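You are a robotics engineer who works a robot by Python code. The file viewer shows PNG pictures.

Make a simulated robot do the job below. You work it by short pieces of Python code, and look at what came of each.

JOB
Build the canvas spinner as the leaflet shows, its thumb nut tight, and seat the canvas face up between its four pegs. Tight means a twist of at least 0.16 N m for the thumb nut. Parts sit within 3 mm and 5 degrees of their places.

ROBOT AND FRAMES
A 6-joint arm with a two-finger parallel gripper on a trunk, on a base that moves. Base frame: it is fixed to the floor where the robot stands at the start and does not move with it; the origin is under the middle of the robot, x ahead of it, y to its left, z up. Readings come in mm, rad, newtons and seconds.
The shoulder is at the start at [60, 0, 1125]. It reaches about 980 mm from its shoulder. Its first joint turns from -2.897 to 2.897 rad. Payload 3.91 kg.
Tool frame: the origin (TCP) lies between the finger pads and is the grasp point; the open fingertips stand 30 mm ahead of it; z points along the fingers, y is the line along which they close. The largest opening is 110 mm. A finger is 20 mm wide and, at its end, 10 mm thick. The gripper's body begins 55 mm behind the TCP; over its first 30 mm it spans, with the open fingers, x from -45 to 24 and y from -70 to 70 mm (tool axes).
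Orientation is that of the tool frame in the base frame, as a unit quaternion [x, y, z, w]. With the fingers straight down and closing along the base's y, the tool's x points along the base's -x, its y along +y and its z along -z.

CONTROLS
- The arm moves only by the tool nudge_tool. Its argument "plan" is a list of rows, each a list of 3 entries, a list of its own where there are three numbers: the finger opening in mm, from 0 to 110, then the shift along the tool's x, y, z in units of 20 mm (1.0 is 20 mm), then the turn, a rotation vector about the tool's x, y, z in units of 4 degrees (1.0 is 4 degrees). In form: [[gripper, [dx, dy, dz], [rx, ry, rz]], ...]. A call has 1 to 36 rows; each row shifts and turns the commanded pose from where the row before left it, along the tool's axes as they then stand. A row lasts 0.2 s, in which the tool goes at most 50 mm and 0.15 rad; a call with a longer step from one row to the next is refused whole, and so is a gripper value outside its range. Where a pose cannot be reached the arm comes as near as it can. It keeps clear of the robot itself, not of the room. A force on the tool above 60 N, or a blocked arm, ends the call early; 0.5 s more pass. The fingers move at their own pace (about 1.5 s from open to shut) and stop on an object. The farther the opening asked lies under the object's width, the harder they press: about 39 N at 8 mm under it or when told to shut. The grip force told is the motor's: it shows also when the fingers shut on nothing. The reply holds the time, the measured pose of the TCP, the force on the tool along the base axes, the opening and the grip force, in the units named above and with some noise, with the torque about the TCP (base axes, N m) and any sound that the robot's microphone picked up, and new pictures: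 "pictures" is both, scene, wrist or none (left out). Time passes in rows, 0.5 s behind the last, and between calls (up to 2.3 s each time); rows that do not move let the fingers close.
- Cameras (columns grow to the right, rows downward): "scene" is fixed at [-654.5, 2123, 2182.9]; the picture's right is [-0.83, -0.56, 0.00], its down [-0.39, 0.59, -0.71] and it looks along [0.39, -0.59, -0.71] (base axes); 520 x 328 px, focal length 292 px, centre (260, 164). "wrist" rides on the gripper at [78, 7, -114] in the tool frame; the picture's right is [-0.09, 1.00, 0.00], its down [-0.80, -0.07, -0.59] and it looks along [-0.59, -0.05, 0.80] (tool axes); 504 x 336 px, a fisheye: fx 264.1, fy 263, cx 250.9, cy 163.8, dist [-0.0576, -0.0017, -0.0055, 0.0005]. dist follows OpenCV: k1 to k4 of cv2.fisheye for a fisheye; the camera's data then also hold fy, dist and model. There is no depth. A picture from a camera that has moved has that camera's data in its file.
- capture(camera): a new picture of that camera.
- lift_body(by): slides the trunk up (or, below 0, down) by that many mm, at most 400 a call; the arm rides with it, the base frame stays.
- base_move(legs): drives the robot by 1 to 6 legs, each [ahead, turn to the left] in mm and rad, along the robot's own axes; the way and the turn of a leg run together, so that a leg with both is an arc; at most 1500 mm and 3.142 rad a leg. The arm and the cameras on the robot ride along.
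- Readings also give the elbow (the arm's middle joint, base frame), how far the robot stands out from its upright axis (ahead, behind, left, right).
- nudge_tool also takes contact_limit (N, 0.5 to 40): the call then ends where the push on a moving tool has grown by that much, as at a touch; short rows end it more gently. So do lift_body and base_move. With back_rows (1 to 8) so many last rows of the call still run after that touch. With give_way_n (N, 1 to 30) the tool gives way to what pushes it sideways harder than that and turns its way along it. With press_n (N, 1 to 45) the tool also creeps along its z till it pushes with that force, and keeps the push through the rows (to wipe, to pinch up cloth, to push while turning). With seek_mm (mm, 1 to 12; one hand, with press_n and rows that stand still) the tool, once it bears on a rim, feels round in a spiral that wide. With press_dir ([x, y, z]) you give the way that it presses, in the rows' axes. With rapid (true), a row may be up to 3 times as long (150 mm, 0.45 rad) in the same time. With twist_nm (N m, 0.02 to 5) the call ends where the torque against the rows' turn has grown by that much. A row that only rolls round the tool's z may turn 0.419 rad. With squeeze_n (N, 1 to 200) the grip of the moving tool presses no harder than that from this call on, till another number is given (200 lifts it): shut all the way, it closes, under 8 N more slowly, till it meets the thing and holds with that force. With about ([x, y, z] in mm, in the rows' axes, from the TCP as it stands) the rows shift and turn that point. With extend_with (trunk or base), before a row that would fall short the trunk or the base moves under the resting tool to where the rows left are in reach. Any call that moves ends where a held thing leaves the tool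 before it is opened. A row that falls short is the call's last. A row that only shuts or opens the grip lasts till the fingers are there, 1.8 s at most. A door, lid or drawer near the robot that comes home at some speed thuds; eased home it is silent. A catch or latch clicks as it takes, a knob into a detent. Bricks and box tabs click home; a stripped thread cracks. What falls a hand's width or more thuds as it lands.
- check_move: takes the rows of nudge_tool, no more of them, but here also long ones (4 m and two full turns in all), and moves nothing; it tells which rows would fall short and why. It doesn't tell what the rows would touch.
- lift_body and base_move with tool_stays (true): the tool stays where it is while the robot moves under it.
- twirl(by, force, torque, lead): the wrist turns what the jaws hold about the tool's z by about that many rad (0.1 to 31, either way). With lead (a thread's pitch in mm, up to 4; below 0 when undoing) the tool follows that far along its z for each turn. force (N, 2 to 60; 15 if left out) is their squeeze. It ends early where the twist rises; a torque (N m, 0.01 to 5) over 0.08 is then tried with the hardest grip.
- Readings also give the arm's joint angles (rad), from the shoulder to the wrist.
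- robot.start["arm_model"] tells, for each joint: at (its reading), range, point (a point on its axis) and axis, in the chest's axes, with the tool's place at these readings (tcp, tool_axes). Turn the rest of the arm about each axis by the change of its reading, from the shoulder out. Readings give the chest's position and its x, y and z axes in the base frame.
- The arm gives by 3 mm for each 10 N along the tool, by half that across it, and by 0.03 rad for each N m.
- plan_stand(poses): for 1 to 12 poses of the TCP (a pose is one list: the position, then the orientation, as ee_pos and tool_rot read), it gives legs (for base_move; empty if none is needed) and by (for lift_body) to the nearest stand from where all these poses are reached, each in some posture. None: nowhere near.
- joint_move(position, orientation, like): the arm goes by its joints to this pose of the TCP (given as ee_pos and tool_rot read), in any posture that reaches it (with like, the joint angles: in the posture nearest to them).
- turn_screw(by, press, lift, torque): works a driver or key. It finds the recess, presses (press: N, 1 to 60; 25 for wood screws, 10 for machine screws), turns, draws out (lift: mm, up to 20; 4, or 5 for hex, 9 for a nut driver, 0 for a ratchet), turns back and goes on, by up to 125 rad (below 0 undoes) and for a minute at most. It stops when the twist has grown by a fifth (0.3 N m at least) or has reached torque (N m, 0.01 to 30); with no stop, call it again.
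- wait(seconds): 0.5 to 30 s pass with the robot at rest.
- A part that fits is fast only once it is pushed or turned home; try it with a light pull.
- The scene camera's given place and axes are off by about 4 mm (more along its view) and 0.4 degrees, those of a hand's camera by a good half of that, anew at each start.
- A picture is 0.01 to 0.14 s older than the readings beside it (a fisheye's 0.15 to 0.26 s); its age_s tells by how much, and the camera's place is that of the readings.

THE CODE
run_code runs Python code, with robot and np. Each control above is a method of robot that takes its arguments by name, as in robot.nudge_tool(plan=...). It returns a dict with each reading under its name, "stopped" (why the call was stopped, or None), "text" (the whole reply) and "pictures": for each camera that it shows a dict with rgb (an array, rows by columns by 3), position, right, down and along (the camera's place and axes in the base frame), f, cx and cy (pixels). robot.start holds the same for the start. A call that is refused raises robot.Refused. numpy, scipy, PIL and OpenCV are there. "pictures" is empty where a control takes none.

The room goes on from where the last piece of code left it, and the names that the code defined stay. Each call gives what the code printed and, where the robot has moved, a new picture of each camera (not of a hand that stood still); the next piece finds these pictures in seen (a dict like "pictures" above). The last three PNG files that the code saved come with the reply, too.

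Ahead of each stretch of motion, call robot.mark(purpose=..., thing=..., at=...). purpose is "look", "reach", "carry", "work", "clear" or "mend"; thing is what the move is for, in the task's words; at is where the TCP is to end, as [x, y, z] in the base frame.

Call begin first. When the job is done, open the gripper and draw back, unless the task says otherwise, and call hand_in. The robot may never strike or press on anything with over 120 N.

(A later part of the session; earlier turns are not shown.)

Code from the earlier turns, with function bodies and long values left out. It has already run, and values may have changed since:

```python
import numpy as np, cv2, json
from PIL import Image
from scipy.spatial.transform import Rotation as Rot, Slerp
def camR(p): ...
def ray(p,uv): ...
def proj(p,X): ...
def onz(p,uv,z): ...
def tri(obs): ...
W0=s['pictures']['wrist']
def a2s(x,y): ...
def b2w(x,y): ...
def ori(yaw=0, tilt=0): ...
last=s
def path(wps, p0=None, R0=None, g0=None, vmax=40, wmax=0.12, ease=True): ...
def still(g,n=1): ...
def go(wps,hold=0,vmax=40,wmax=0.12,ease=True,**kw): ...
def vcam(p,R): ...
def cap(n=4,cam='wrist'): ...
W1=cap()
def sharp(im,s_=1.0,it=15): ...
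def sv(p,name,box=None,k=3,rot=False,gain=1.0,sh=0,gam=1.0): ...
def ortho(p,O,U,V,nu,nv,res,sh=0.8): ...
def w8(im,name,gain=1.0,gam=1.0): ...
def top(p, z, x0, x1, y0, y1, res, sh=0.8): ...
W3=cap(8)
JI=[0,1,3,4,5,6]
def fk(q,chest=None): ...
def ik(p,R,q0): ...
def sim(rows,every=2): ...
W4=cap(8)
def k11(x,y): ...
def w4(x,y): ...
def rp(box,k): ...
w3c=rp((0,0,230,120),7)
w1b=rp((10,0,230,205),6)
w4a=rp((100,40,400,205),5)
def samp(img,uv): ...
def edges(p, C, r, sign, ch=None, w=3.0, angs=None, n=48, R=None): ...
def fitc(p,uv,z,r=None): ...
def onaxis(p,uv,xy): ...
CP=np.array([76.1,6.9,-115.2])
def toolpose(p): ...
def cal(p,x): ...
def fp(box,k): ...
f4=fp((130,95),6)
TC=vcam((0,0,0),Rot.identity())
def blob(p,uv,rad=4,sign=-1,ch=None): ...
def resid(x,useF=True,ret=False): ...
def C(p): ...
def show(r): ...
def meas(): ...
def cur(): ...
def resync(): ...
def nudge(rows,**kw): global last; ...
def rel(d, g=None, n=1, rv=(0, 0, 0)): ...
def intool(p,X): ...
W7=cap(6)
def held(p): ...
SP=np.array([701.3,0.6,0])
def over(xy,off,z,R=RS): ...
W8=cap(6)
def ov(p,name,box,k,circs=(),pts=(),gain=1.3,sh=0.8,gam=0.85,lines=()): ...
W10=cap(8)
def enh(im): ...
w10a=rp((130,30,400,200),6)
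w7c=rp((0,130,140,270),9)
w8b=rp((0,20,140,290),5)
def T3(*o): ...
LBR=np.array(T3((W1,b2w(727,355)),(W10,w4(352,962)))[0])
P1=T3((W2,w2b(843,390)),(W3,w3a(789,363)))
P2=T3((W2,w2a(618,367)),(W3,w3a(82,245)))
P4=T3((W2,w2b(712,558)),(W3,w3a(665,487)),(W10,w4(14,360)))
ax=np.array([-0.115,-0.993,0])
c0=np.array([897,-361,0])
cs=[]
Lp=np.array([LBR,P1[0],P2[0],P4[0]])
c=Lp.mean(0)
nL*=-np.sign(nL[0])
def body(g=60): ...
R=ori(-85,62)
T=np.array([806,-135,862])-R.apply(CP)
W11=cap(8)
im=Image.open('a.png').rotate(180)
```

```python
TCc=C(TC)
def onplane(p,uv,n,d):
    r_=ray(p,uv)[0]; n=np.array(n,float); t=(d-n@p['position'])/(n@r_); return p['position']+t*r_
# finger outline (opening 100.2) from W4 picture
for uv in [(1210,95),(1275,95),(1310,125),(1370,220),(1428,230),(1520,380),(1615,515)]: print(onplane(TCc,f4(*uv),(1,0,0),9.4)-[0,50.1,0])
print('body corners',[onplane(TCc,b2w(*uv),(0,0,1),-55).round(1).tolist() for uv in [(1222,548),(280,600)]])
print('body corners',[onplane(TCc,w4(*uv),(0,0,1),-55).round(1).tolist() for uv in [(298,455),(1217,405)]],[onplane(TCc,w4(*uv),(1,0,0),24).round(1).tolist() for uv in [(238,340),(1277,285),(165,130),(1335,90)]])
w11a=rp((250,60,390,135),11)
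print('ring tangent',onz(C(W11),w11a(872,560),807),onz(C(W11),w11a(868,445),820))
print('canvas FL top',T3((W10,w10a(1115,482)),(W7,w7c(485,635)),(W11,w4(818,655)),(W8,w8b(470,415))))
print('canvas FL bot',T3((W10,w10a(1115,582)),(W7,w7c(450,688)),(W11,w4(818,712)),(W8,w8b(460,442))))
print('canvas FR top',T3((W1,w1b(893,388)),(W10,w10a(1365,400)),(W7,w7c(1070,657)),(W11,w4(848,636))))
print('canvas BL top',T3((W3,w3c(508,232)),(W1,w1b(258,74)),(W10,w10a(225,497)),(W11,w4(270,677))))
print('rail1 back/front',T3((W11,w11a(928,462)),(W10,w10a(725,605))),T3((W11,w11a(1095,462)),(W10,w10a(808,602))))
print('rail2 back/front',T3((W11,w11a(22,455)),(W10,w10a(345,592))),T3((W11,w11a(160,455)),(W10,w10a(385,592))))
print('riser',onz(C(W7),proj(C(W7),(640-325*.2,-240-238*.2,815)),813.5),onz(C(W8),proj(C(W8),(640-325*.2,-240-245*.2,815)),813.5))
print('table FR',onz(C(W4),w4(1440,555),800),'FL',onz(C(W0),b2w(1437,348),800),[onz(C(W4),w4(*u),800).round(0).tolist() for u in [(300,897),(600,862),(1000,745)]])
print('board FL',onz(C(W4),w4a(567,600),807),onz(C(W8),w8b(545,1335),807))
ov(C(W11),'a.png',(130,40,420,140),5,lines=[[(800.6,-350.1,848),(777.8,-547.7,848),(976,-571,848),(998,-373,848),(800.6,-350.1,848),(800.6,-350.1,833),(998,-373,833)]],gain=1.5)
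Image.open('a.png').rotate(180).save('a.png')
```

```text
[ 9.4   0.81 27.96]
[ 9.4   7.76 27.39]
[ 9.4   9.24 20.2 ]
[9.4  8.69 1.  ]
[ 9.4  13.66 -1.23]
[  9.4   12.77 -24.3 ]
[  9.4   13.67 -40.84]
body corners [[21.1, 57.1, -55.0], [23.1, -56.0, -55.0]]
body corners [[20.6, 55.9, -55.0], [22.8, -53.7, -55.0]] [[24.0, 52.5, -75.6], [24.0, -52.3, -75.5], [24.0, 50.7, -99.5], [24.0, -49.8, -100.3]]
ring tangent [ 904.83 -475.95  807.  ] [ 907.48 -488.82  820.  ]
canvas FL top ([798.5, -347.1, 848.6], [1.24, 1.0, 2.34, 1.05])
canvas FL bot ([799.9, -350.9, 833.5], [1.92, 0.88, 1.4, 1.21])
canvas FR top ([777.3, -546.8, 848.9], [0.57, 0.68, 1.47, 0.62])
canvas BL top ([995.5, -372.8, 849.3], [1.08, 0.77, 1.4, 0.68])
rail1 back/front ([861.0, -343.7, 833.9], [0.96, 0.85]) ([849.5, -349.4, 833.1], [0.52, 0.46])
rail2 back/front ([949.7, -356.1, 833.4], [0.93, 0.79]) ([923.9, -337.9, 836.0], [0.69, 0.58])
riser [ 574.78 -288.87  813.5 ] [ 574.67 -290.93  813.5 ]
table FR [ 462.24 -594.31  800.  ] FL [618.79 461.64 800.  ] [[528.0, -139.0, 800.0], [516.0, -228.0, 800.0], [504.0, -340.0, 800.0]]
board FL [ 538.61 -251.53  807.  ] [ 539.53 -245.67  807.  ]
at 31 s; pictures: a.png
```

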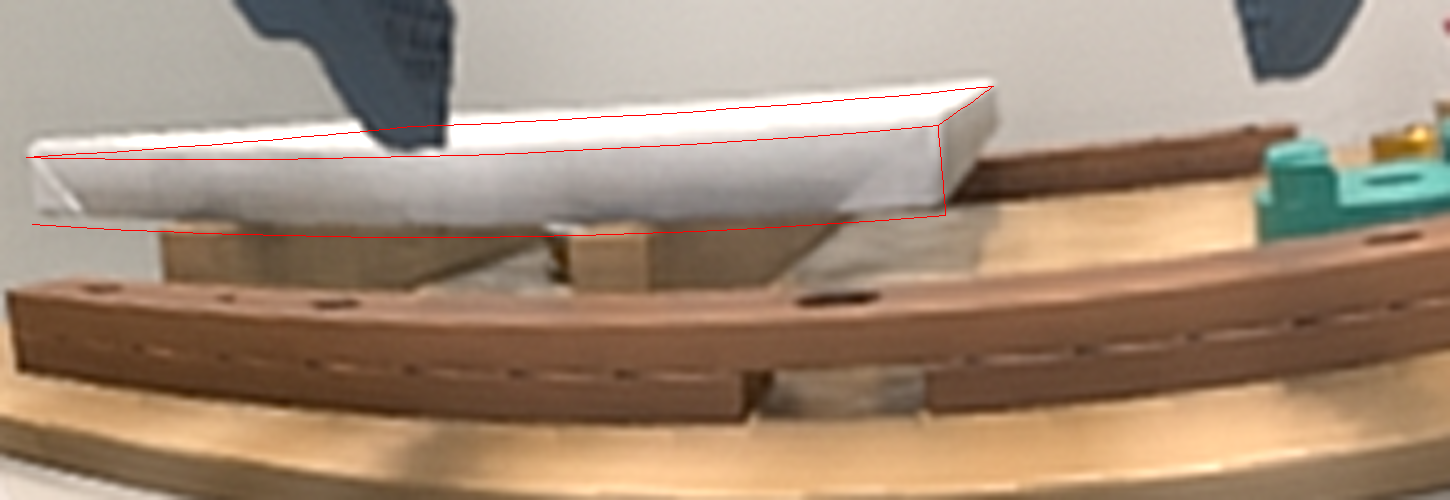

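```python
def sqd(c,a,P):
    q=Rot.from_euler('z',-a,degrees=True).apply(np.r_[np.array(P)-c,0])[:2]; return np.linalg.norm(np.maximum(np.abs(q)-100,0))-max(0,min(100-np.abs(q)))
uh=np.array([0.990,-0.1416]); 
best=[]
for a in range(-26,-2,2):
  for cx in range(540,620,3):
    for cy in range(-200,-150,2):
        c_=np.array([cx,cy]); f_=np.array([np.cos(np.radians(a)),np.sin(np.radians(a))]); l_=np.array([-f_[1],f_[0]])
        cl=min(sqd(c_,a,(701.3,0.6))-86,sqd(c_,a,(577,-290))-17,sqd(c_,a,(666,-301)),sqd(c_,a,(623,-301)))
        tip=c_-f_*100-l_*45+f_*27; oh=min(-((tip+l_*k)-[549,0])@uh for k in (-10,10)); com=(c_-[549,0])@uh
        best.append((min(cl,oh,com-33),a,cx,cy,round(cl,1),round(oh,1),round(com,1)))
best.sort(reverse=True); print(best[:6])
def side(yaw,pitch,roll=0):
    # fingers along yaw, pitched down; closing in the vertical plane; camera on the left
    M=np.array([[0,0,1],[1,0,0],[0,1,0]],float)  # columns: tool x=left, y=up, z=ahead
    return Rot.from_euler('z',yaw,degrees=True)*Rot.from_euler('y',pitch,degrees=True)*Rot.from_euler('x',roll,degrees=True)*Rot.from_matrix(M)
cy_=-6.5; fC=np.array([np.cos(np.radians(cy_)),np.sin(np.radians(cy_)),0]); lC=np.array([-fC[1],fC[0],0]); UP=np.array([0,0,1.])
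Eb=np.array([788.5,-448,833.5])-45*lC
Rg=side(cy_,25); Tg=Eb+Rg.apply([0,22+2,-6])
pre=Tg-fC*45+UP*25
p0,R0=cur()
wp=[(p0+[-15,-25,55],ori(-72,45),80),((735,-400,950),ori(-70,8),60),((728,-455,915),side(-10,55),50),(pre,Rg,44)]
rows=path(wp); print(len(rows),Tg,pre); sim(rows); print(robot.check_move(plan=rows)['text'])
```

```text
[(np.float64(6.474758067171706), -22, 570, -154, np.float64(6.5), np.float64(36.7), np.float64(42.6)), (np.float64(6.472473857696599), -22, 585, -160, np.float64(6.5), np.float64(21.0), np.float64(58.3)), (np.float64(6.33058620984383), -26, 600, -164, np.float64(6.3), np.float64(6.5), np.float64(73.7)), (np.float64(6.241460524483742), -24, 597, -164, np.float64(6.2), np.float64(9.0), np.float64(70.7)), (np.float64(6.235012567371939), -24, 588, -160, np.float64(6.2), np.float64(18.5), np.float64(61.3)), (np.float64(6.22856461026015), -24, 579, -156, np.float64(6.2), np.float64(28.0), np.float64(51.8))]
22 [ 788.08 -493.24  857.79] [ 743.37 -488.15  882.79]
0 [ 810. -274.  883.] [0.13, 1.43, 0.69, -1.21, 1.12, 1.97]
2 [ 803. -286.  917.] [0.18, 1.23, 0.93, -1.11, 0.92, 1.85]
4 [ 789. -309.  935.] [0.26, 1.14, 1.0, -0.84, 0.79, 1.54]
6 [ 762. -349.  945.] [0.37, 1.12, 0.93, -0.47, 0.84, 1.14]
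8 [ 738. -390.  950.] [0.48, 1.2, 0.71, -0.17, 1.07, 0.82]
10 [ 733. -413.  948.] [0.55, 1.22, 0.67, -0.01, 1.07, 0.78]
12 [ 730. -430.  938.] [0.6, 1.15, 0.84, 0.14, 0.84, 0.79]
14 [ 728. -444.  925.] [0.64, 1.13, 0.98, 0.36, 0.63, 0.73]
16 [ 728. -459.  912.] [0.68, 1.12, 1.08, 0.77, 0.45, 0.44]
18 [ 733. -473.  899.] [0.72, 1.17, 1.13, 1.5, 0.44, -0.3]
20 [ 742. -486.  886.] [0.75, 1.26, 1.09, 1.9, 0.59, -0.71]
21 [ 743. -488.  883.] [0.75, 1.28, 1.08, 1.95, 0.62, -0.76]
every row is in reach
at 31 s; pictures: scene, wrist
```

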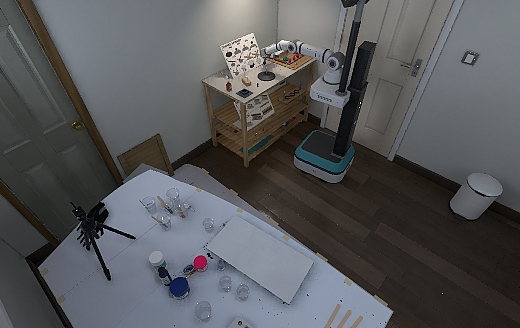

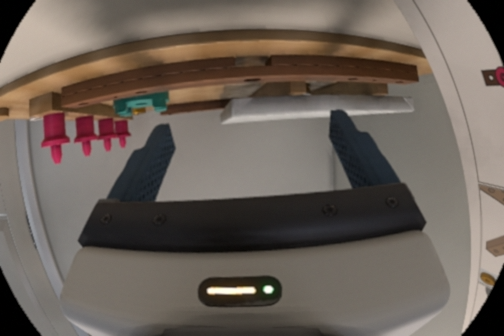

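```python
def sbox(c,half,yaw=0,R=None):
    R=Rot.from_euler('z',yaw,degrees=True) if R is None else R
    def f(P):
        q=np.abs(R.inv().apply(P-np.array(c)))-np.array(half); return np.linalg.norm(np.maximum(q,0),axis=1)+np.minimum(q.max(1),0)
    return f
def scyl(xy,r_,z0,z1):
    def f(P):
        q=np.stack([np.linalg.norm(P[:,:2]-np.array(xy)[:2],axis=1)-r_,np.abs(P[:,2]-(z0+z1)/2)-(z1-z0)/2],1); return np.linalg.norm(np.maximum(q,0),axis=1)+np.minimum(q.max(1),0)
    return f
uL=np.cross([0,0,1],nL); uL/=np.linalg.norm(uL); vL=np.cross(nL,uL); vL*=np.sign(vL[2]); uL*=np.sign(uL[1])
RL=Rot.from_matrix(np.stack([uL,vL,np.cross(uL,vL)],1))
WORLD={'table':sbox((810,-105,790),(274,534,10),-8.2),'board':sbox((758,-447,803.5),(240,171,3.5),-6.5),
'leaflet':sbox(LBR+uL*212+vL*152,(214,154,3),R=RL),'wallR':sbox((735,-634-60,1200),(900,50,1200),-8.2),'wallB':sbox((1081+60,-144,1200),(50,1500,1200),-8.2),
'canvas':sbox((887.5,-459.5,841.2),(100,100,7.7),-6.5),'rail1':sbox((843,-454,820),(7,110,13),-6.5),'rail2':sbox((931,-464,820),(7,110,13),-6.5),
'bar1':sbox((816.6,-323.8,815),(151,12,8),-4),'bar2':sbox((827,-586,815),(151,12,8),-9.7),'hub':scyl((710,-381),28,807,831),'nut':scyl((660,-494),14,807,819),'ring':scyl((579,-361),13,807,817),
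'rack':sbox((623,-432,817),(15,130,10),-6.5),'base':scyl(SP,86,800,815),'boss':scyl(SP,33,800,838),'spindle':scyl(SP,6,800,908),'block':sbox((790,215,850),(60,30,60),-35)}
for i in range(4): WORLD['peg%d'%(i+1)]=scyl((634.6-8*i,-328.5-69.5*i),15,827,870)
def cloud(lo,hi,st=8):
    g=[np.linspace(a,b,max(2,int((b-a)/st)+1)) for a,b in zip(lo,hi)]; P=np.stack(np.meshgrid(*g),-1).reshape(-1,3)
    return P[(np.isclose(P,lo)|np.isclose(P,hi)).any(1)]
A_=np.linspace(0,2*np.pi,32,endpoint=False)
def hand(g):
    H={'finger':np.vstack([cloud((-10,s_*(g/2) if s_>0 else -g/2-t,z0),(10,g/2+t if s_>0 else -g/2,z1),5) for s_ in (1,-1) for t,z0,z1 in ((10,0,30),(15,-55,0))]),
       'body':cloud((-45,-max(57,g/2+15),-110),(24,max(57,g/2+15),-55)),'cam':cloud((55,-20,-150),(105,34,-98)),
       'wrist':np.vstack([np.stack([50*np.cos(A_),50*np.sin(A_),0*A_+z],1) for z in range(-255,-105,12)])}
    return H
def clear(rows,extra=None,skip=(),p=None,R=None,n=6):
    if p is None: p,R=cur()
    res={}
    for i,(g,d,rv) in enumerate(rows):
        for h in (0.5,1):
            pp=p+R.apply(np.array(d)*20*h); RR=R*Rot.from_rotvec(np.radians(np.array(rv)*4*h))
            H=hand(max(g,0) if g>0 else last['width'])
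            if extra is not None: H['held']=extra
            for hk,Q in H.items():
                P=pp+RR.apply(Q)
                for k,f in WORLD.items():
                    if k in skip: continue
                    v=f(P).min()
                    if v<res.get((hk,k),(1e9,))[0]: res[(hk,k)]=(round(float(v),1),i)
        p,R=pp,RR
    print('clear:',sorted(res.items(),key=lambda kv:kv[1][0])[:n])
Rg=side(cy_,25); Tg=Eb+Rg.apply([0,20,-6]); pre=Tg-fC*40+UP*22
wp=[(p0+[-15,-22,50],ori(-72,45),80),((738,-400,945),ori(-70,10),60),((735,-458,910),side(-10,55),50),(pre,Rg,44)]
rows=path(wp); clear(rows,n=9)
clear(path([(Tg-fC*12,Rg,44),(Tg,Rg,44)],p0=pre,R0=Rg,vmax=10),p=pre,R=Rg,n=9)
```

```text
clear: [(('body', 'peg3'), (-0.9, 21)), (('body', 'peg4'), (4.6, 21)), (('wrist', 'peg3'), (7.8, 21)), (('finger', 'canvas'), (18.8, 21)), (('wrist', 'peg4'), (26.8, 21)), (('finger', 'board'), (27.5, 21)), (('body', 'nut'), (28.7, 21)), (('finger', 'bar1'), (33.5, 0)), (('cam', 'table'), (33.9, 0))]
clear: [(('body', 'peg3'), (-4.7, 1)), (('wrist', 'peg3'), (-3.0, 3)), (('finger', 'canvas'), (2.0, 6)), (('body', 'peg4'), (4.8, 0)), (('finger', 'board'), (5.5, 6)), (('finger', 'table'), (12.5, 6)), (('body', 'nut'), (15.7, 3)), (('body', 'board'), (18.7, 4)), (('wrist', 'peg4'), (19.4, 3))]
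at 31 s; pictures: none, as the robot has not moved
```

```python
for i in range(4):
    xy=(634.6-8*i,-328.5-69.5*i); WORLD['peg%d'%(i+1)]=(lambda a,b:(lambda P:np.minimum(a(P),b(P))))(scyl(xy,15,827,855),scyl(xy,6,827,871))
def byK(df,dz,pitch,g=44):
    R=side(cy_,pitch); return (Eb+fC*df+UP*dz-R.apply([0,-g/2,30]),R,g)
pre=byK(-14,0,36)
wp=[(p0+[-15,-22,50],ori(-72,45),80),((742,-400,945),ori(-70,10),60),((752,-465,905),side(-10,58),50),pre]
rows=path(wp); clear(rows,n=7); sim(rows,4)
clear(path([byK(-2,-9,32),byK(21,-12,26)],p0=pre[0],R0=pre[1],vmax=10,wmax=.05),p=pre[0],R=pre[1],n=7)
robot.mark(purpose='reach',thing='canvas (it covers the bearing)',at=[float(x) for x in byK(21,-12,26)[0]])
r=nudge(rows+still(44,2),pictures='wrist')
W12=cap(6)
cor=[np.array([788.5,-448,0])+lC*a+fC*b for a,b in ((100,0),(-100,0),(-100,200),(100,200),(100,0))]
def canv(cor,z0=833.5,z1=849): return [[c+UP*z1 for c in cor],[cor[0]+UP*z1,cor[0]+UP*z0,cor[1]+UP*z0,cor[1]+UP*z1]]
ov(C(W12),'a.png',(100,0,400,210),5,lines=canv(cor)+[[Eb-fC*10,Eb,Eb+fC*10]],gain=1.2)
Image.open('a.png').rotate(90,expand=True).save('a.png')
```

```text
clear: [(('finger', 'canvas'), (13.7, 19)), (('finger', 'board'), (18.4, 19)), (('body', 'peg3'), (20.8, 19)), (('finger', 'table'), (25.4, 19)), (('body', 'peg4'), (26.3, 19)), (('wrist', 'peg3'), (28.4, 19)), (('finger', 'bar1'), (33.6, 0))]
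0 [ 810. -273.  882.] [0.13, 1.43, 0.69, -1.21, 1.12, 1.97]
4 [ 788. -307.  931.] [0.26, 1.14, 1.0, -0.84, 0.78, 1.54]
8 [ 743. -395.  945.] [0.49, 1.24, 0.64, -0.16, 1.11, 0.8]
12 [ 746. -441.  928.] [0.6, 1.24, 0.71, 0.14, 0.87, 0.84]
16 [ 754. -475.  893.] [0.68, 1.25, 0.89, 0.76, 0.5, 0.46]
19 [ 758. -490.  869.] [0.72, 1.32, 0.92, 1.46, 0.48, -0.26]
clear: [(('finger', 'canvas'), (1.5, 5)), (('finger', 'board'), (5.5, 5)), (('wrist', 'peg3'), (8.5, 5)), (('finger', 'table'), (12.5, 5)), (('body', 'peg3'), (17.9, 1)), (('body', 'board'), (20.3, 5)), (('body', 'peg4'), (23.0, 2))]
{'stopped': None, 't': 35.6, 'ee_pos': [757.4, -489.9, 869.2], 'contact_force': [-0.7, 0.7, -0.3], 'wrist_torque': [-0.02, 0.01, -0.04], 'width': 43.7, 'grasp_force': 0.1, 'joint angles': [0.724, 1.312, 0.0, 0.932, 1.477, 0.483, -0.278]}
  > mean force: [0.09, -0.25, 0.28]
  meas [ 758.36 -488.71  869.95] meas-cmd [0.13 1.14 1.01] [ 0.12 -0.18 -0.29]
at 36 s; pictures: scene, wrist, a.png
```

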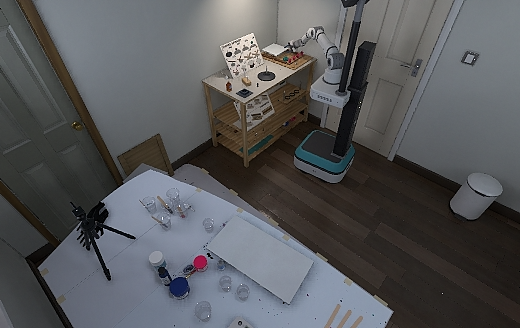

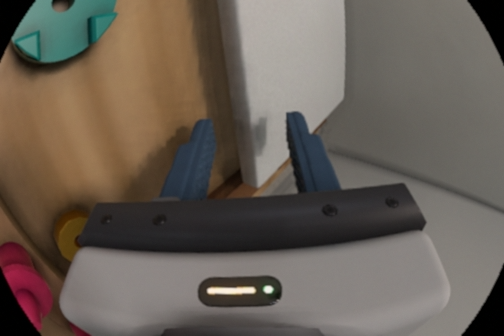

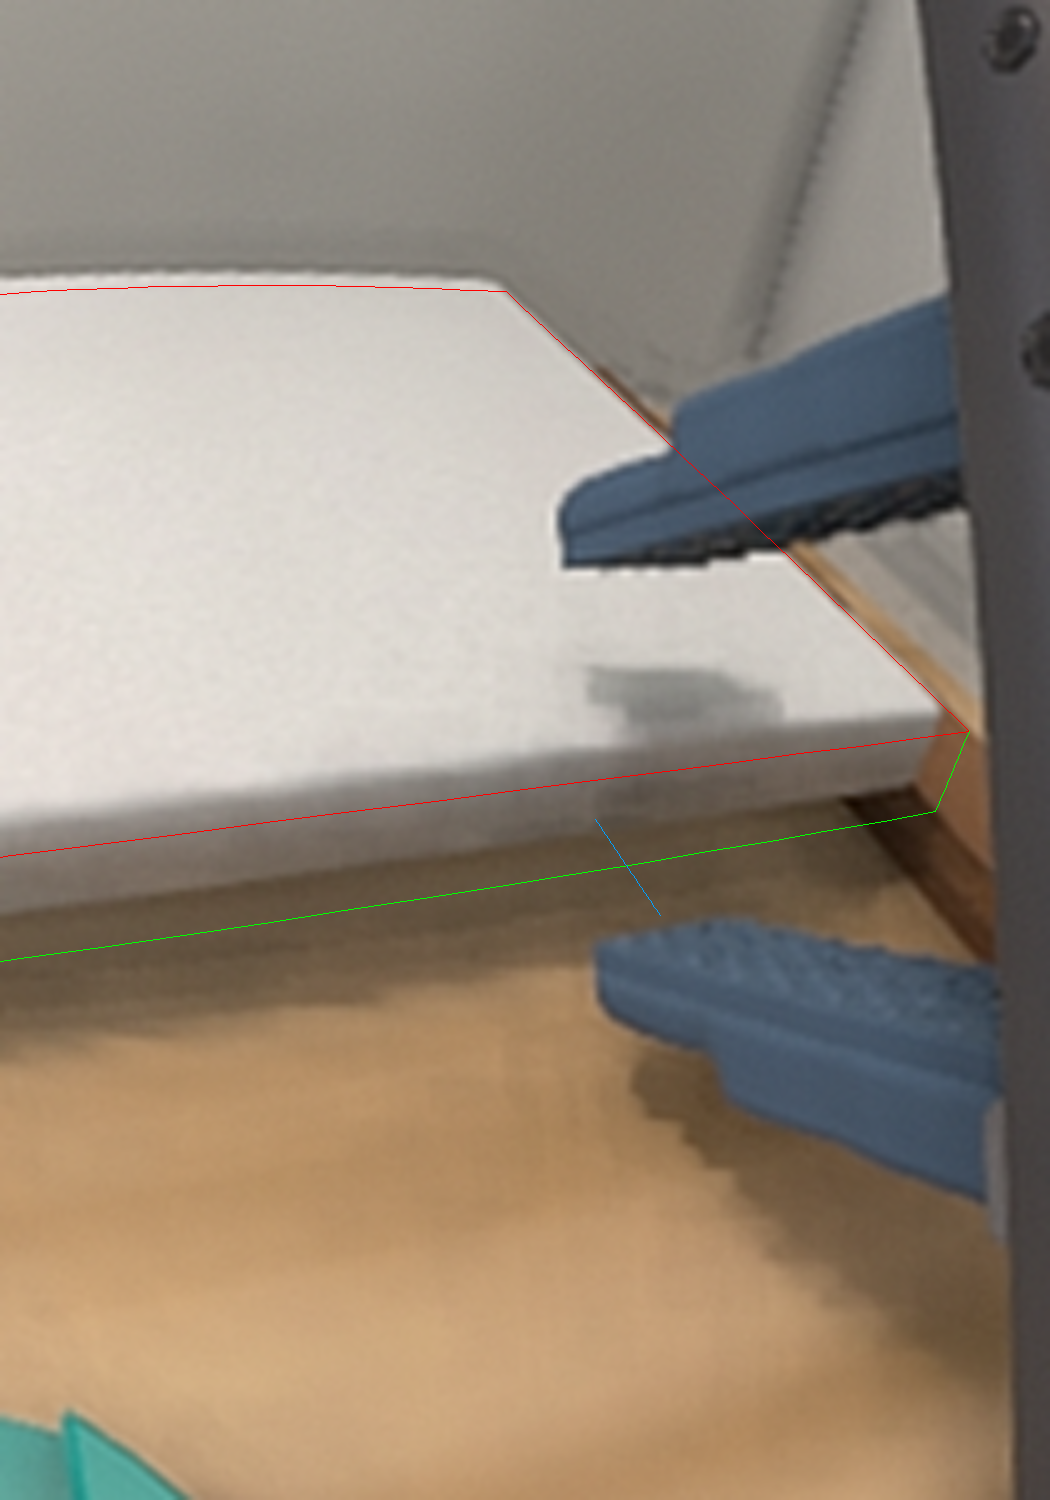

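```python
resync()
Eb=Eb+UP*3.3
rows=path([byK(-2,-9,32),byK(21,-12,26)],vmax=10,wmax=.05)
r=nudge(rows,contact_limit=6,pictures='wrist')
W13=cap(4)
ov(C(W13),'a.png',(100,0,400,210),5,lines=canv(cor,836.8,852.3)+[[Eb-fC*10,Eb,Eb+fC*10]],gain=1.2)
Image.open('a.png').rotate(90,expand=True).save('a.png')
```

```text
{'stopped': None, 't': 37.6, 'ee_pos': [783.7, -494.7, 856.5], 'contact_force': [0.0, -0.8, -0.4], 'wrist_torque': [0.03, 0.01, -0.01], 'width': 43.7, 'grasp_force': 0.0, 'joint angles': [0.719, 1.44, 0.0, 0.78, 1.759, 0.552, -0.517]}
  meas [ 784.86 -493.95  857.06] meas-cmd [-2.2  -0.82 -0.67] [-0.16 -0.16  0.21]
at 38 s; pictures: scene, wrist, a.png
```

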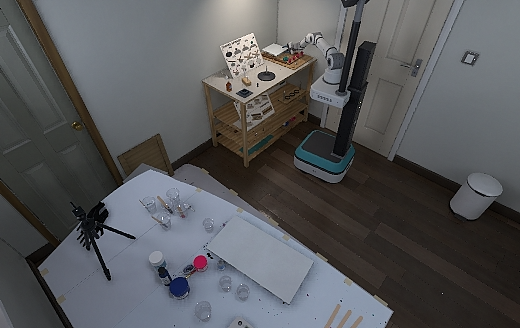

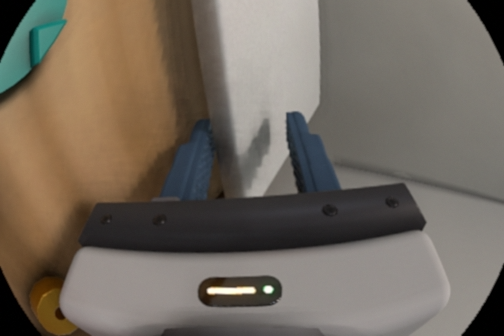

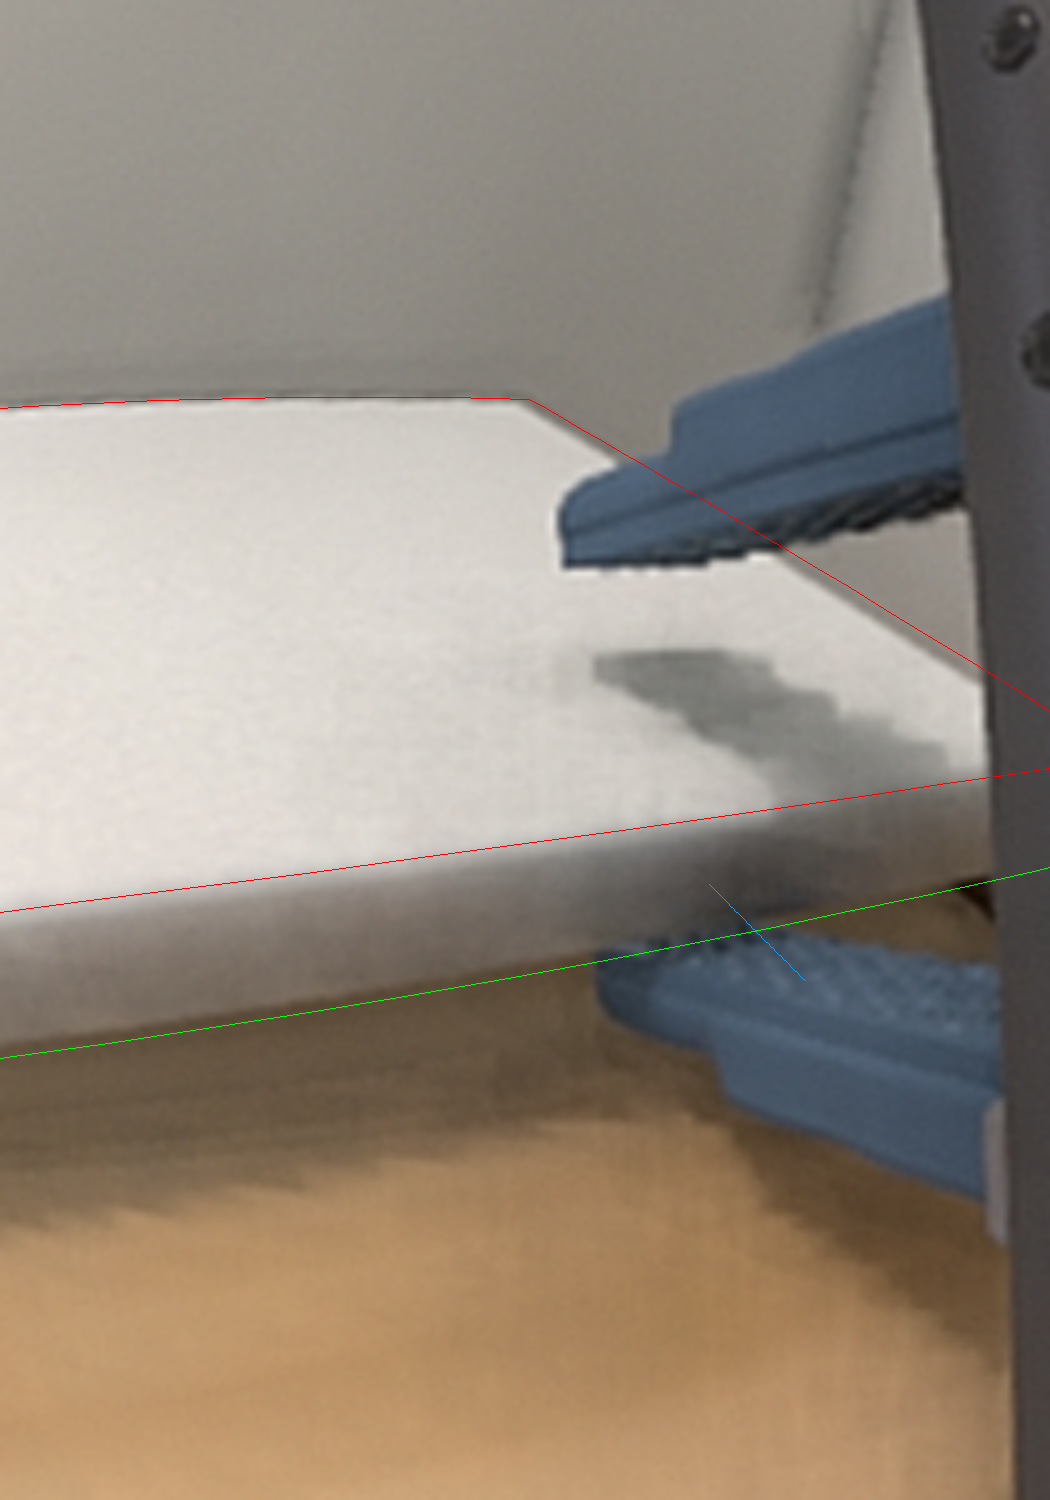

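```python
resync()
Pv=Eb+fC*150+UP*0.3
def lifted(phi,th,w):
    R=side(cy_,th); E=Pv+150*(-np.cos(np.radians(phi))*fC+np.sin(np.radians(phi))*UP)
    return (E-R.apply([0,-w/2,4]),R,w)
def rows_of(poses):
    p,R=cur(); rows=[]
    for q,Q,g in poses:
        rows.append([float(g),[float(x) for x in R.inv().apply(q-p)/20],[float(x) for x in np.degrees((R.inv()*Q).as_rotvec())/4]]); p,R=np.array(q),Q
    return rows
ws=[43.7,40,36.5,33,29.5,26,22.5,19]
ps=[]
for u,w in zip([0,.1,.25,.42,.6,.78,.92,1],ws):
    phi=18*u; th=26-8*u**1.5; dl=np.radians(th-phi); ps.append(lifted(phi,th,w)); print(round(phi,1),round(th,1),w,round((15.5+26*np.sin(dl))/np.cos(dl),1),ps[-1][0])
rows=rows_of(ps); clear(rows,skip=('canvas',))
robot.mark(purpose='work',thing='canvas (tip its edge up to grip it)',at=[float(x) for x in ps[-1][0]])
r=nudge(rows+still(19,1),pictures='wrist')
W14=cap(4); sv(W14,'a.png',box=(100,0,400,210),k=4,gain=1.2,sh=0.8); Image.open('a.png').rotate(90,expand=True).save('a.png')
```

```text
0 26.0 43.7 29.9 [ 789.35 -493.39  858.49]
1.8 25.7 40 28.5 [ 788.53 -493.29  861.56]
4.5 25.0 36.5 26.3 [ 787.93 -493.23  867.1 ]
7.6 23.8 33 23.7 [ 787.69 -493.2   873.54]
10.8 22.3 29.5 21.1 [ 787.92 -493.23  880.37]
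14.0 20.5 26 18.5 [ 788.66 -493.31  887.07]
16.6 18.9 22.5 16.6 [ 789.46 -493.4   891.79]
18 18.0 19 15.5 [ 789.84 -493.44  893.72]
clear: [(('finger', 'board'), (9.0, 0)), (('wrist', 'peg3'), (11.7, 0)), (('finger', 'table'), (16.0, 0)), (('body', 'board'), (23.5, 0)), (('finger', 'rail1'), (23.8, 2)), (('body', 'bar2'), (24.3, 0))]
{'stopped': None, 't': 39.6, 'ee_pos': [790.3, -493.9, 893.5], 'contact_force': [-0.6, -0.6, -0.6], 'wrist_torque': [0.0, 0.03, -0.01], 'width': 19.3, 'grasp_force': 0.4, 'joint angles': [0.723, 1.395, 0.0, 0.843, 1.979, 0.637, -0.707]}
  meas [ 790.49 -493.39  894.02] meas-cmd [0.65 0.05 0.3 ] [0.1  0.17 0.05]
at 40 s; pictures: scene, wrist, a.png
```

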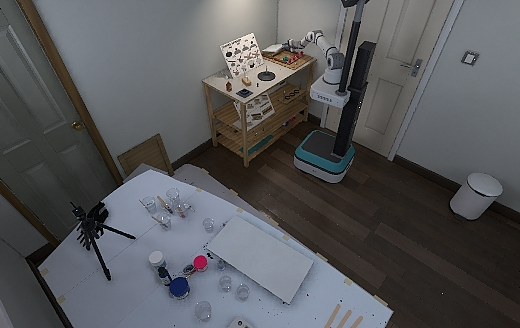

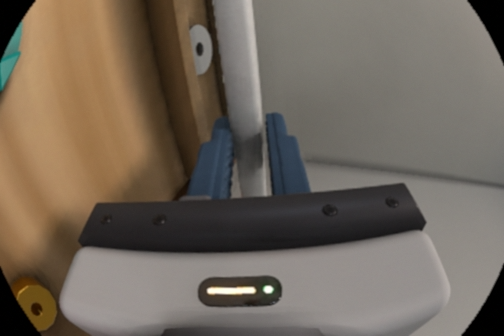

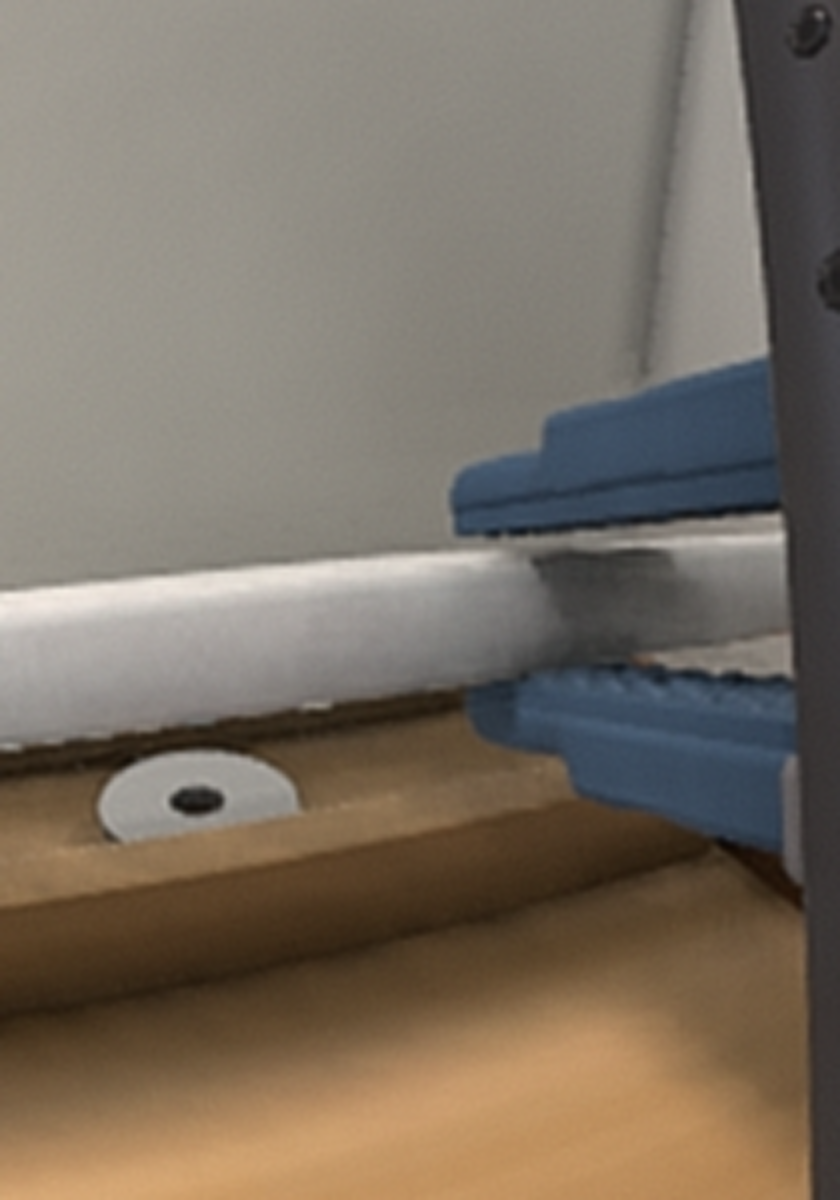

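```python
print('bearing',onz(C(W14),blob(W14,(200,49),7),820))
for a in (-4,-6,-8,-10,-12,-14,-16):
  best=[]
  for cx in range(550,610,2):
    for cy in range(-190,-140,1):
        c_=np.array([cx,cy]); f_=np.array([np.cos(np.radians(a)),np.sin(np.radians(a))]); l_=np.array([-f_[1],f_[0]])
        cl=min(sqd(c_,a,(701.3,0.6))-86,sqd(c_,a,(577,-290))-17,sqd(c_,a,(666,-301)),sqd(c_,a,(623,-301)))
        tip=c_-f_*100-l_*45+f_*27; oh=min(-((tip+l_*k)-[549,0])@uh for k in (-10,10)); com=(c_-[549,0])@uh
        best.append((round(float(min(cl,oh-6,com-36)),1),a,cx,cy,round(float(cl),1),round(float(oh),1),round(float(com),1)))
  best.sort(reverse=True); b=best[0]
  R=side(a,0); T=np.array([b[2],b[3],812.])-R.apply([45,0,104])
  q=ik(T,R,[0.7,1.4,0,2.2,2.5,1.8,-1.5]); print(b,T,q[JI].round(2))
```

```text
bearing [ 890.4  -464.06  820.  ]
(-0.3, -4, 562, -172, -0.3, 31.6, 37.2) [ 455.11 -209.64  812.  ] [ 0.8   1.39  2.21  2.36  1.9  -1.88]
(0.7, -6, 562, -170, 0.7, 34.0, 36.9) [ 453.87 -203.88  812.  ] [ 0.76  1.4   2.23  2.42  1.95 -1.88]
(1.3, -8, 566, -169, 1.3, 32.1, 40.8) [ 456.75 -199.09  812.  ] [ 0.72  1.4   2.24  2.5   1.98 -1.86]
(2.4, -10, 584, -170, 2.4, 15.4, 58.7) [ 473.77 -196.26  812.  ] [ 0.65  1.39  2.22  2.62  1.99 -1.8 ]
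(3.5, -12, 588, -169, 3.5, 12.7, 62.5) [ 476.92 -191.39  812.  ] [ 0.6   1.4   2.23  2.71  2.02 -1.77]
(4.5, -14, 590, -168, 4.5, 11.8, 64.4) [ 478.2 -186.5  812. ] [ 0.55  1.4   2.24  2.79  2.04 -1.73]
(5.2, -16, 588, -166, 5.2, 15.0, 62.1) [ 475.63 -180.59  812.  ] [ 0.51  1.41  2.25  2.87  2.07 -1.7 ]
at 40 s; pictures: none, as the robot has not moved
```

```python
r=nudge(rel((0,0,-1.5),0,1)+still(0,1),squeeze_n=35,pictures='none')
CANV=cloud((47-100,-8,4),(47+100,8,204),10)
p0,R0=cur()
Rd=side(-12,5,2); Td=np.array([586,-169.5,811.5+7])-Rd.apply([47,0,104]); print(Td)
wp=[(p0+[-6,0,35],side(-6.5,13),0),((745,-462,965),side(-6.5,6),0),((600,-310,958),side(-10,5),0),(Td+[3,-3,75],side(-12,5,1),0),(Td+[0,0,32],Rd,0)]
rows=path(wp,vmax=32); clear(rows,extra=CANV,skip=('canvas',),n=8); sim(rows,3); print(robot.check_move(plan=rows)['text'])
```

```text
{'stopped': None, 't': 41.4, 'ee_pos': [789.1, -494.3, 891.0], 'contact_force': [-0.1, -0.2, 0.4], 'wrist_torque': [-0.06, 0.2, 0.0], 'width': 13.2, 'grasp_force': 30.0, 'joint angles': [0.723, 1.396, 0.0, 0.843, 1.976, 0.635, -0.703]}
  meas [ 790.4  -493.09  891.96] meas-cmd [ 0.56  0.35 -0.26] [ 0.22  0.34 -0.  ]
[ 474.75 -193.87  825.93]
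clear: [(('held', 'rail2'), (11.8, 0)), (('held', 'bar1'), (16.4, 18)), (('held', 'rack'), (19.4, 18)), (('held', 'board'), (23.0, 0)), (('held', 'base'), (23.3, 18)), (('wrist', 'peg3'), (26.2, 0)), (('held', 'peg1'), (29.9, 17)), (('held', 'table'), (30.0, 0))]
0 [ 789. -493.  904.] [0.72, 1.37, 0.88, 2.04, 0.66, -0.76]
3 [ 747. -464.  965.] [0.74, 1.18, 1.25, 2.32, 0.91, -1.07]
6 [ 685. -401.  964.] [0.72, 1.03, 1.64, 2.48, 1.09, -1.29]
9 [ 620. -331.  960.] [0.69, 0.94, 1.98, 2.6, 1.29, -1.45]
12 [ 548. -261.  948.] [0.66, 0.92, 2.26, 2.67, 1.52, -1.58]
15 [ 483. -202.  912.] [0.62, 1.05, 2.44, 2.72, 1.81, -1.7]
18 [ 475. -194.  858.] [0.61, 1.22, 2.37, 2.72, 1.9, -1.72]
every row is in reach
at 41 s; pictures: scene, wrist
```

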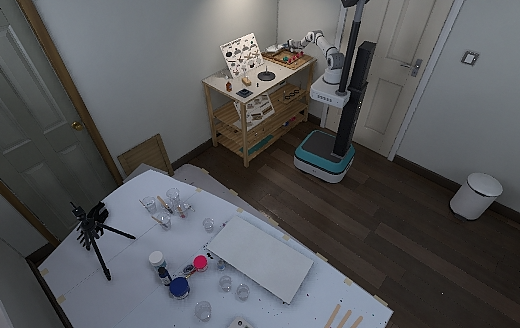

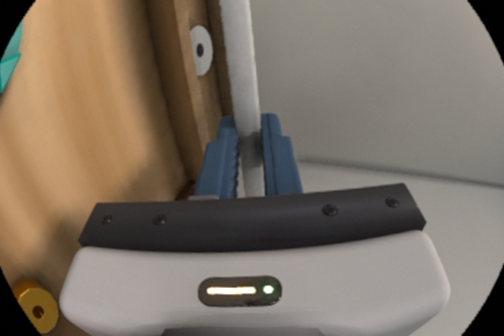

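```python
Rd=side(-12,5,-2); Td=np.array([586,-169.5,819.7])-Rd.apply([47,0,104]); print(Td)
wp=[(p0+[-6,0,35],side(-6.5,13),0),((745,-462,965),side(-6.5,6),0),((600,-310,958),side(-10,5),0),(Td+[3,-3,75],side(-12,5,-1),0),(Td+[0,0,30],Rd,0)]
robot.mark(purpose='carry',thing='canvas (set aside to free the bearing)',at=[float(x) for x in Td])
r=nudge(path(wp,vmax=32)+still(0,2),pictures='wrist')
W15=cap(6)
t,R=toolpose(W15)
cc=[t+R.apply((47+a,0,4+b)) for a,b in ((100,0),(-100,0),(-100,200),(100,200),(100,0))]
ov(C(W15),'a.png',(20,0,400,260),4,lines=[[c+R.apply((0,-7.5,0)) for c in cc],[c+R.apply((0,7.5,0)) for c in cc],[np.r_[c[:2],807] for c in cc]],circs=[((577,-290,813.5),16)],gain=1.2)
Image.open('a.png').rotate(90,expand=True).save('a.png')
```

```text
[ 475.03 -193.93  830.4 ]
{'stopped': None, 't': 45.9, 'ee_pos': [474.3, -195.6, 860.2], 'contact_force': [0.5, -0.5, -2.3], 'wrist_torque': [-0.06, 0.19, 0.02], 'width': 13.2, 'grasp_force': 31.0, 'joint angles': [0.62, 1.216, 0.0, 2.37, 2.707, 1.892, -1.785]}
  > mean force: [0.13, -0.15, -1.92]
  meas [ 475.11 -194.82  860.86] meas-cmd [ 0.08 -0.88  0.46] [ 0.06 -0.11  0.08]
at 46 s; pictures: scene, wrist, a.png
```

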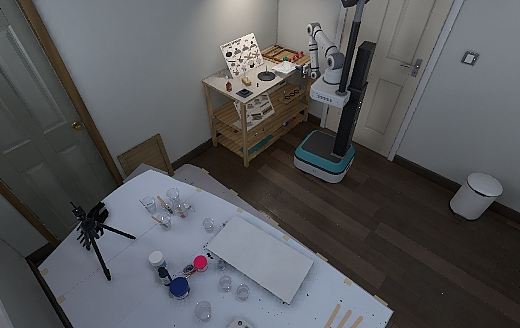

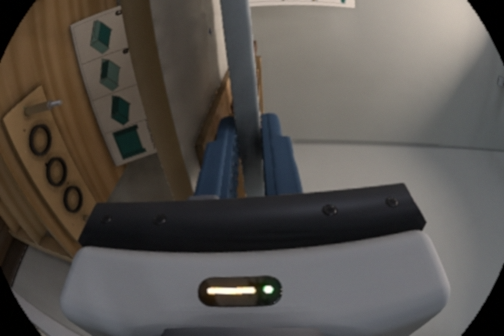

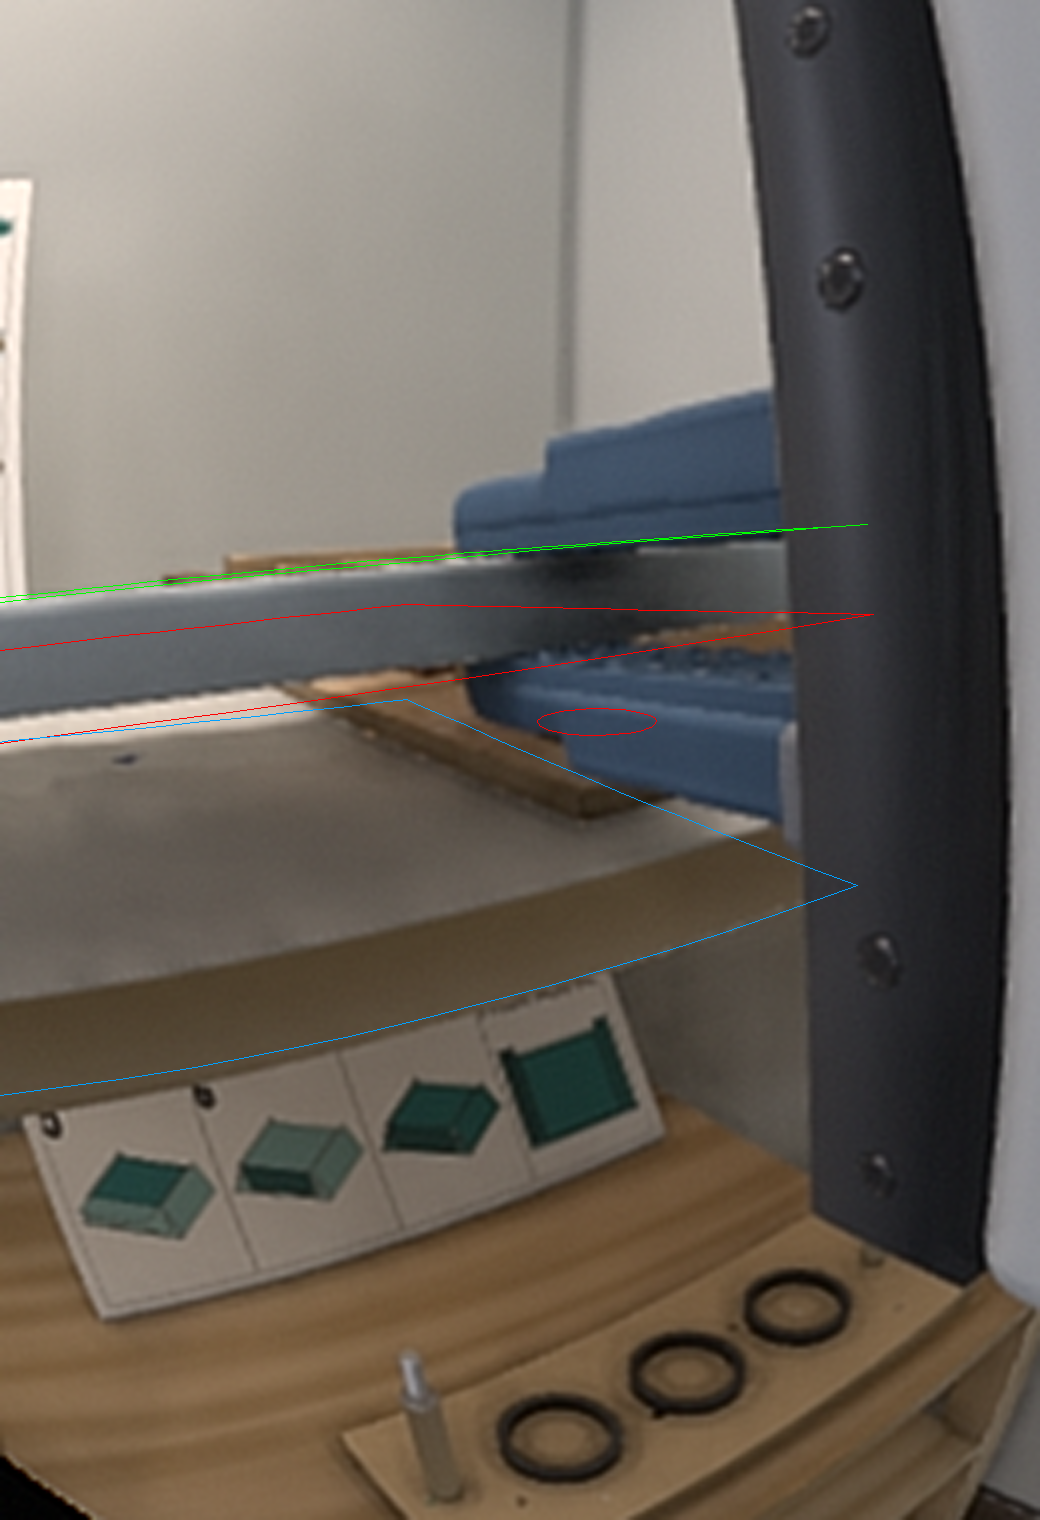

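```python
r=nudge(rel((0,0,-22),0,5)+rel((0,0,-14),0,7),contact_limit=2.5,pictures='wrist')
print(last['tool_rot'])
W16=cap(3); sv(W16,'a.png',box=(60,0,400,240),k=4,gain=1.3,sh=0.8); Image.open('a.png').rotate(90,expand=True).save('a.png')
```

```text
{'stopped': "stopped in row 11: the force on the tool changed by as much as was asked; the commanded pose now lies on the row's line, as far along as the tool got", 't': 48.7, 'ee_pos': [475.0, -195.2, 832.1], 'contact_force': [-0.3, 1.1, -0.9], 'wrist_torque': [-0.16, -0.12, 0.02], 'width': 13.2, 'grasp_force': 30.7, 'joint angles': [0.621, 1.3, 0.0, 2.306, 2.702, 1.92, -1.798]}
  > stopped in row 11: the force on the tool changed by as much as was asked; the commanded pose now lies on the row's line, as far along as the tool got
  meas [ 475.45 -194.27  832.71] meas-cmd [ 0.41 -0.34  8.31] [-0.2  -0.6   0.08]
[0.562, 0.472, 0.418, 0.536]
at 49 s; pictures: scene, wrist, a.png
```

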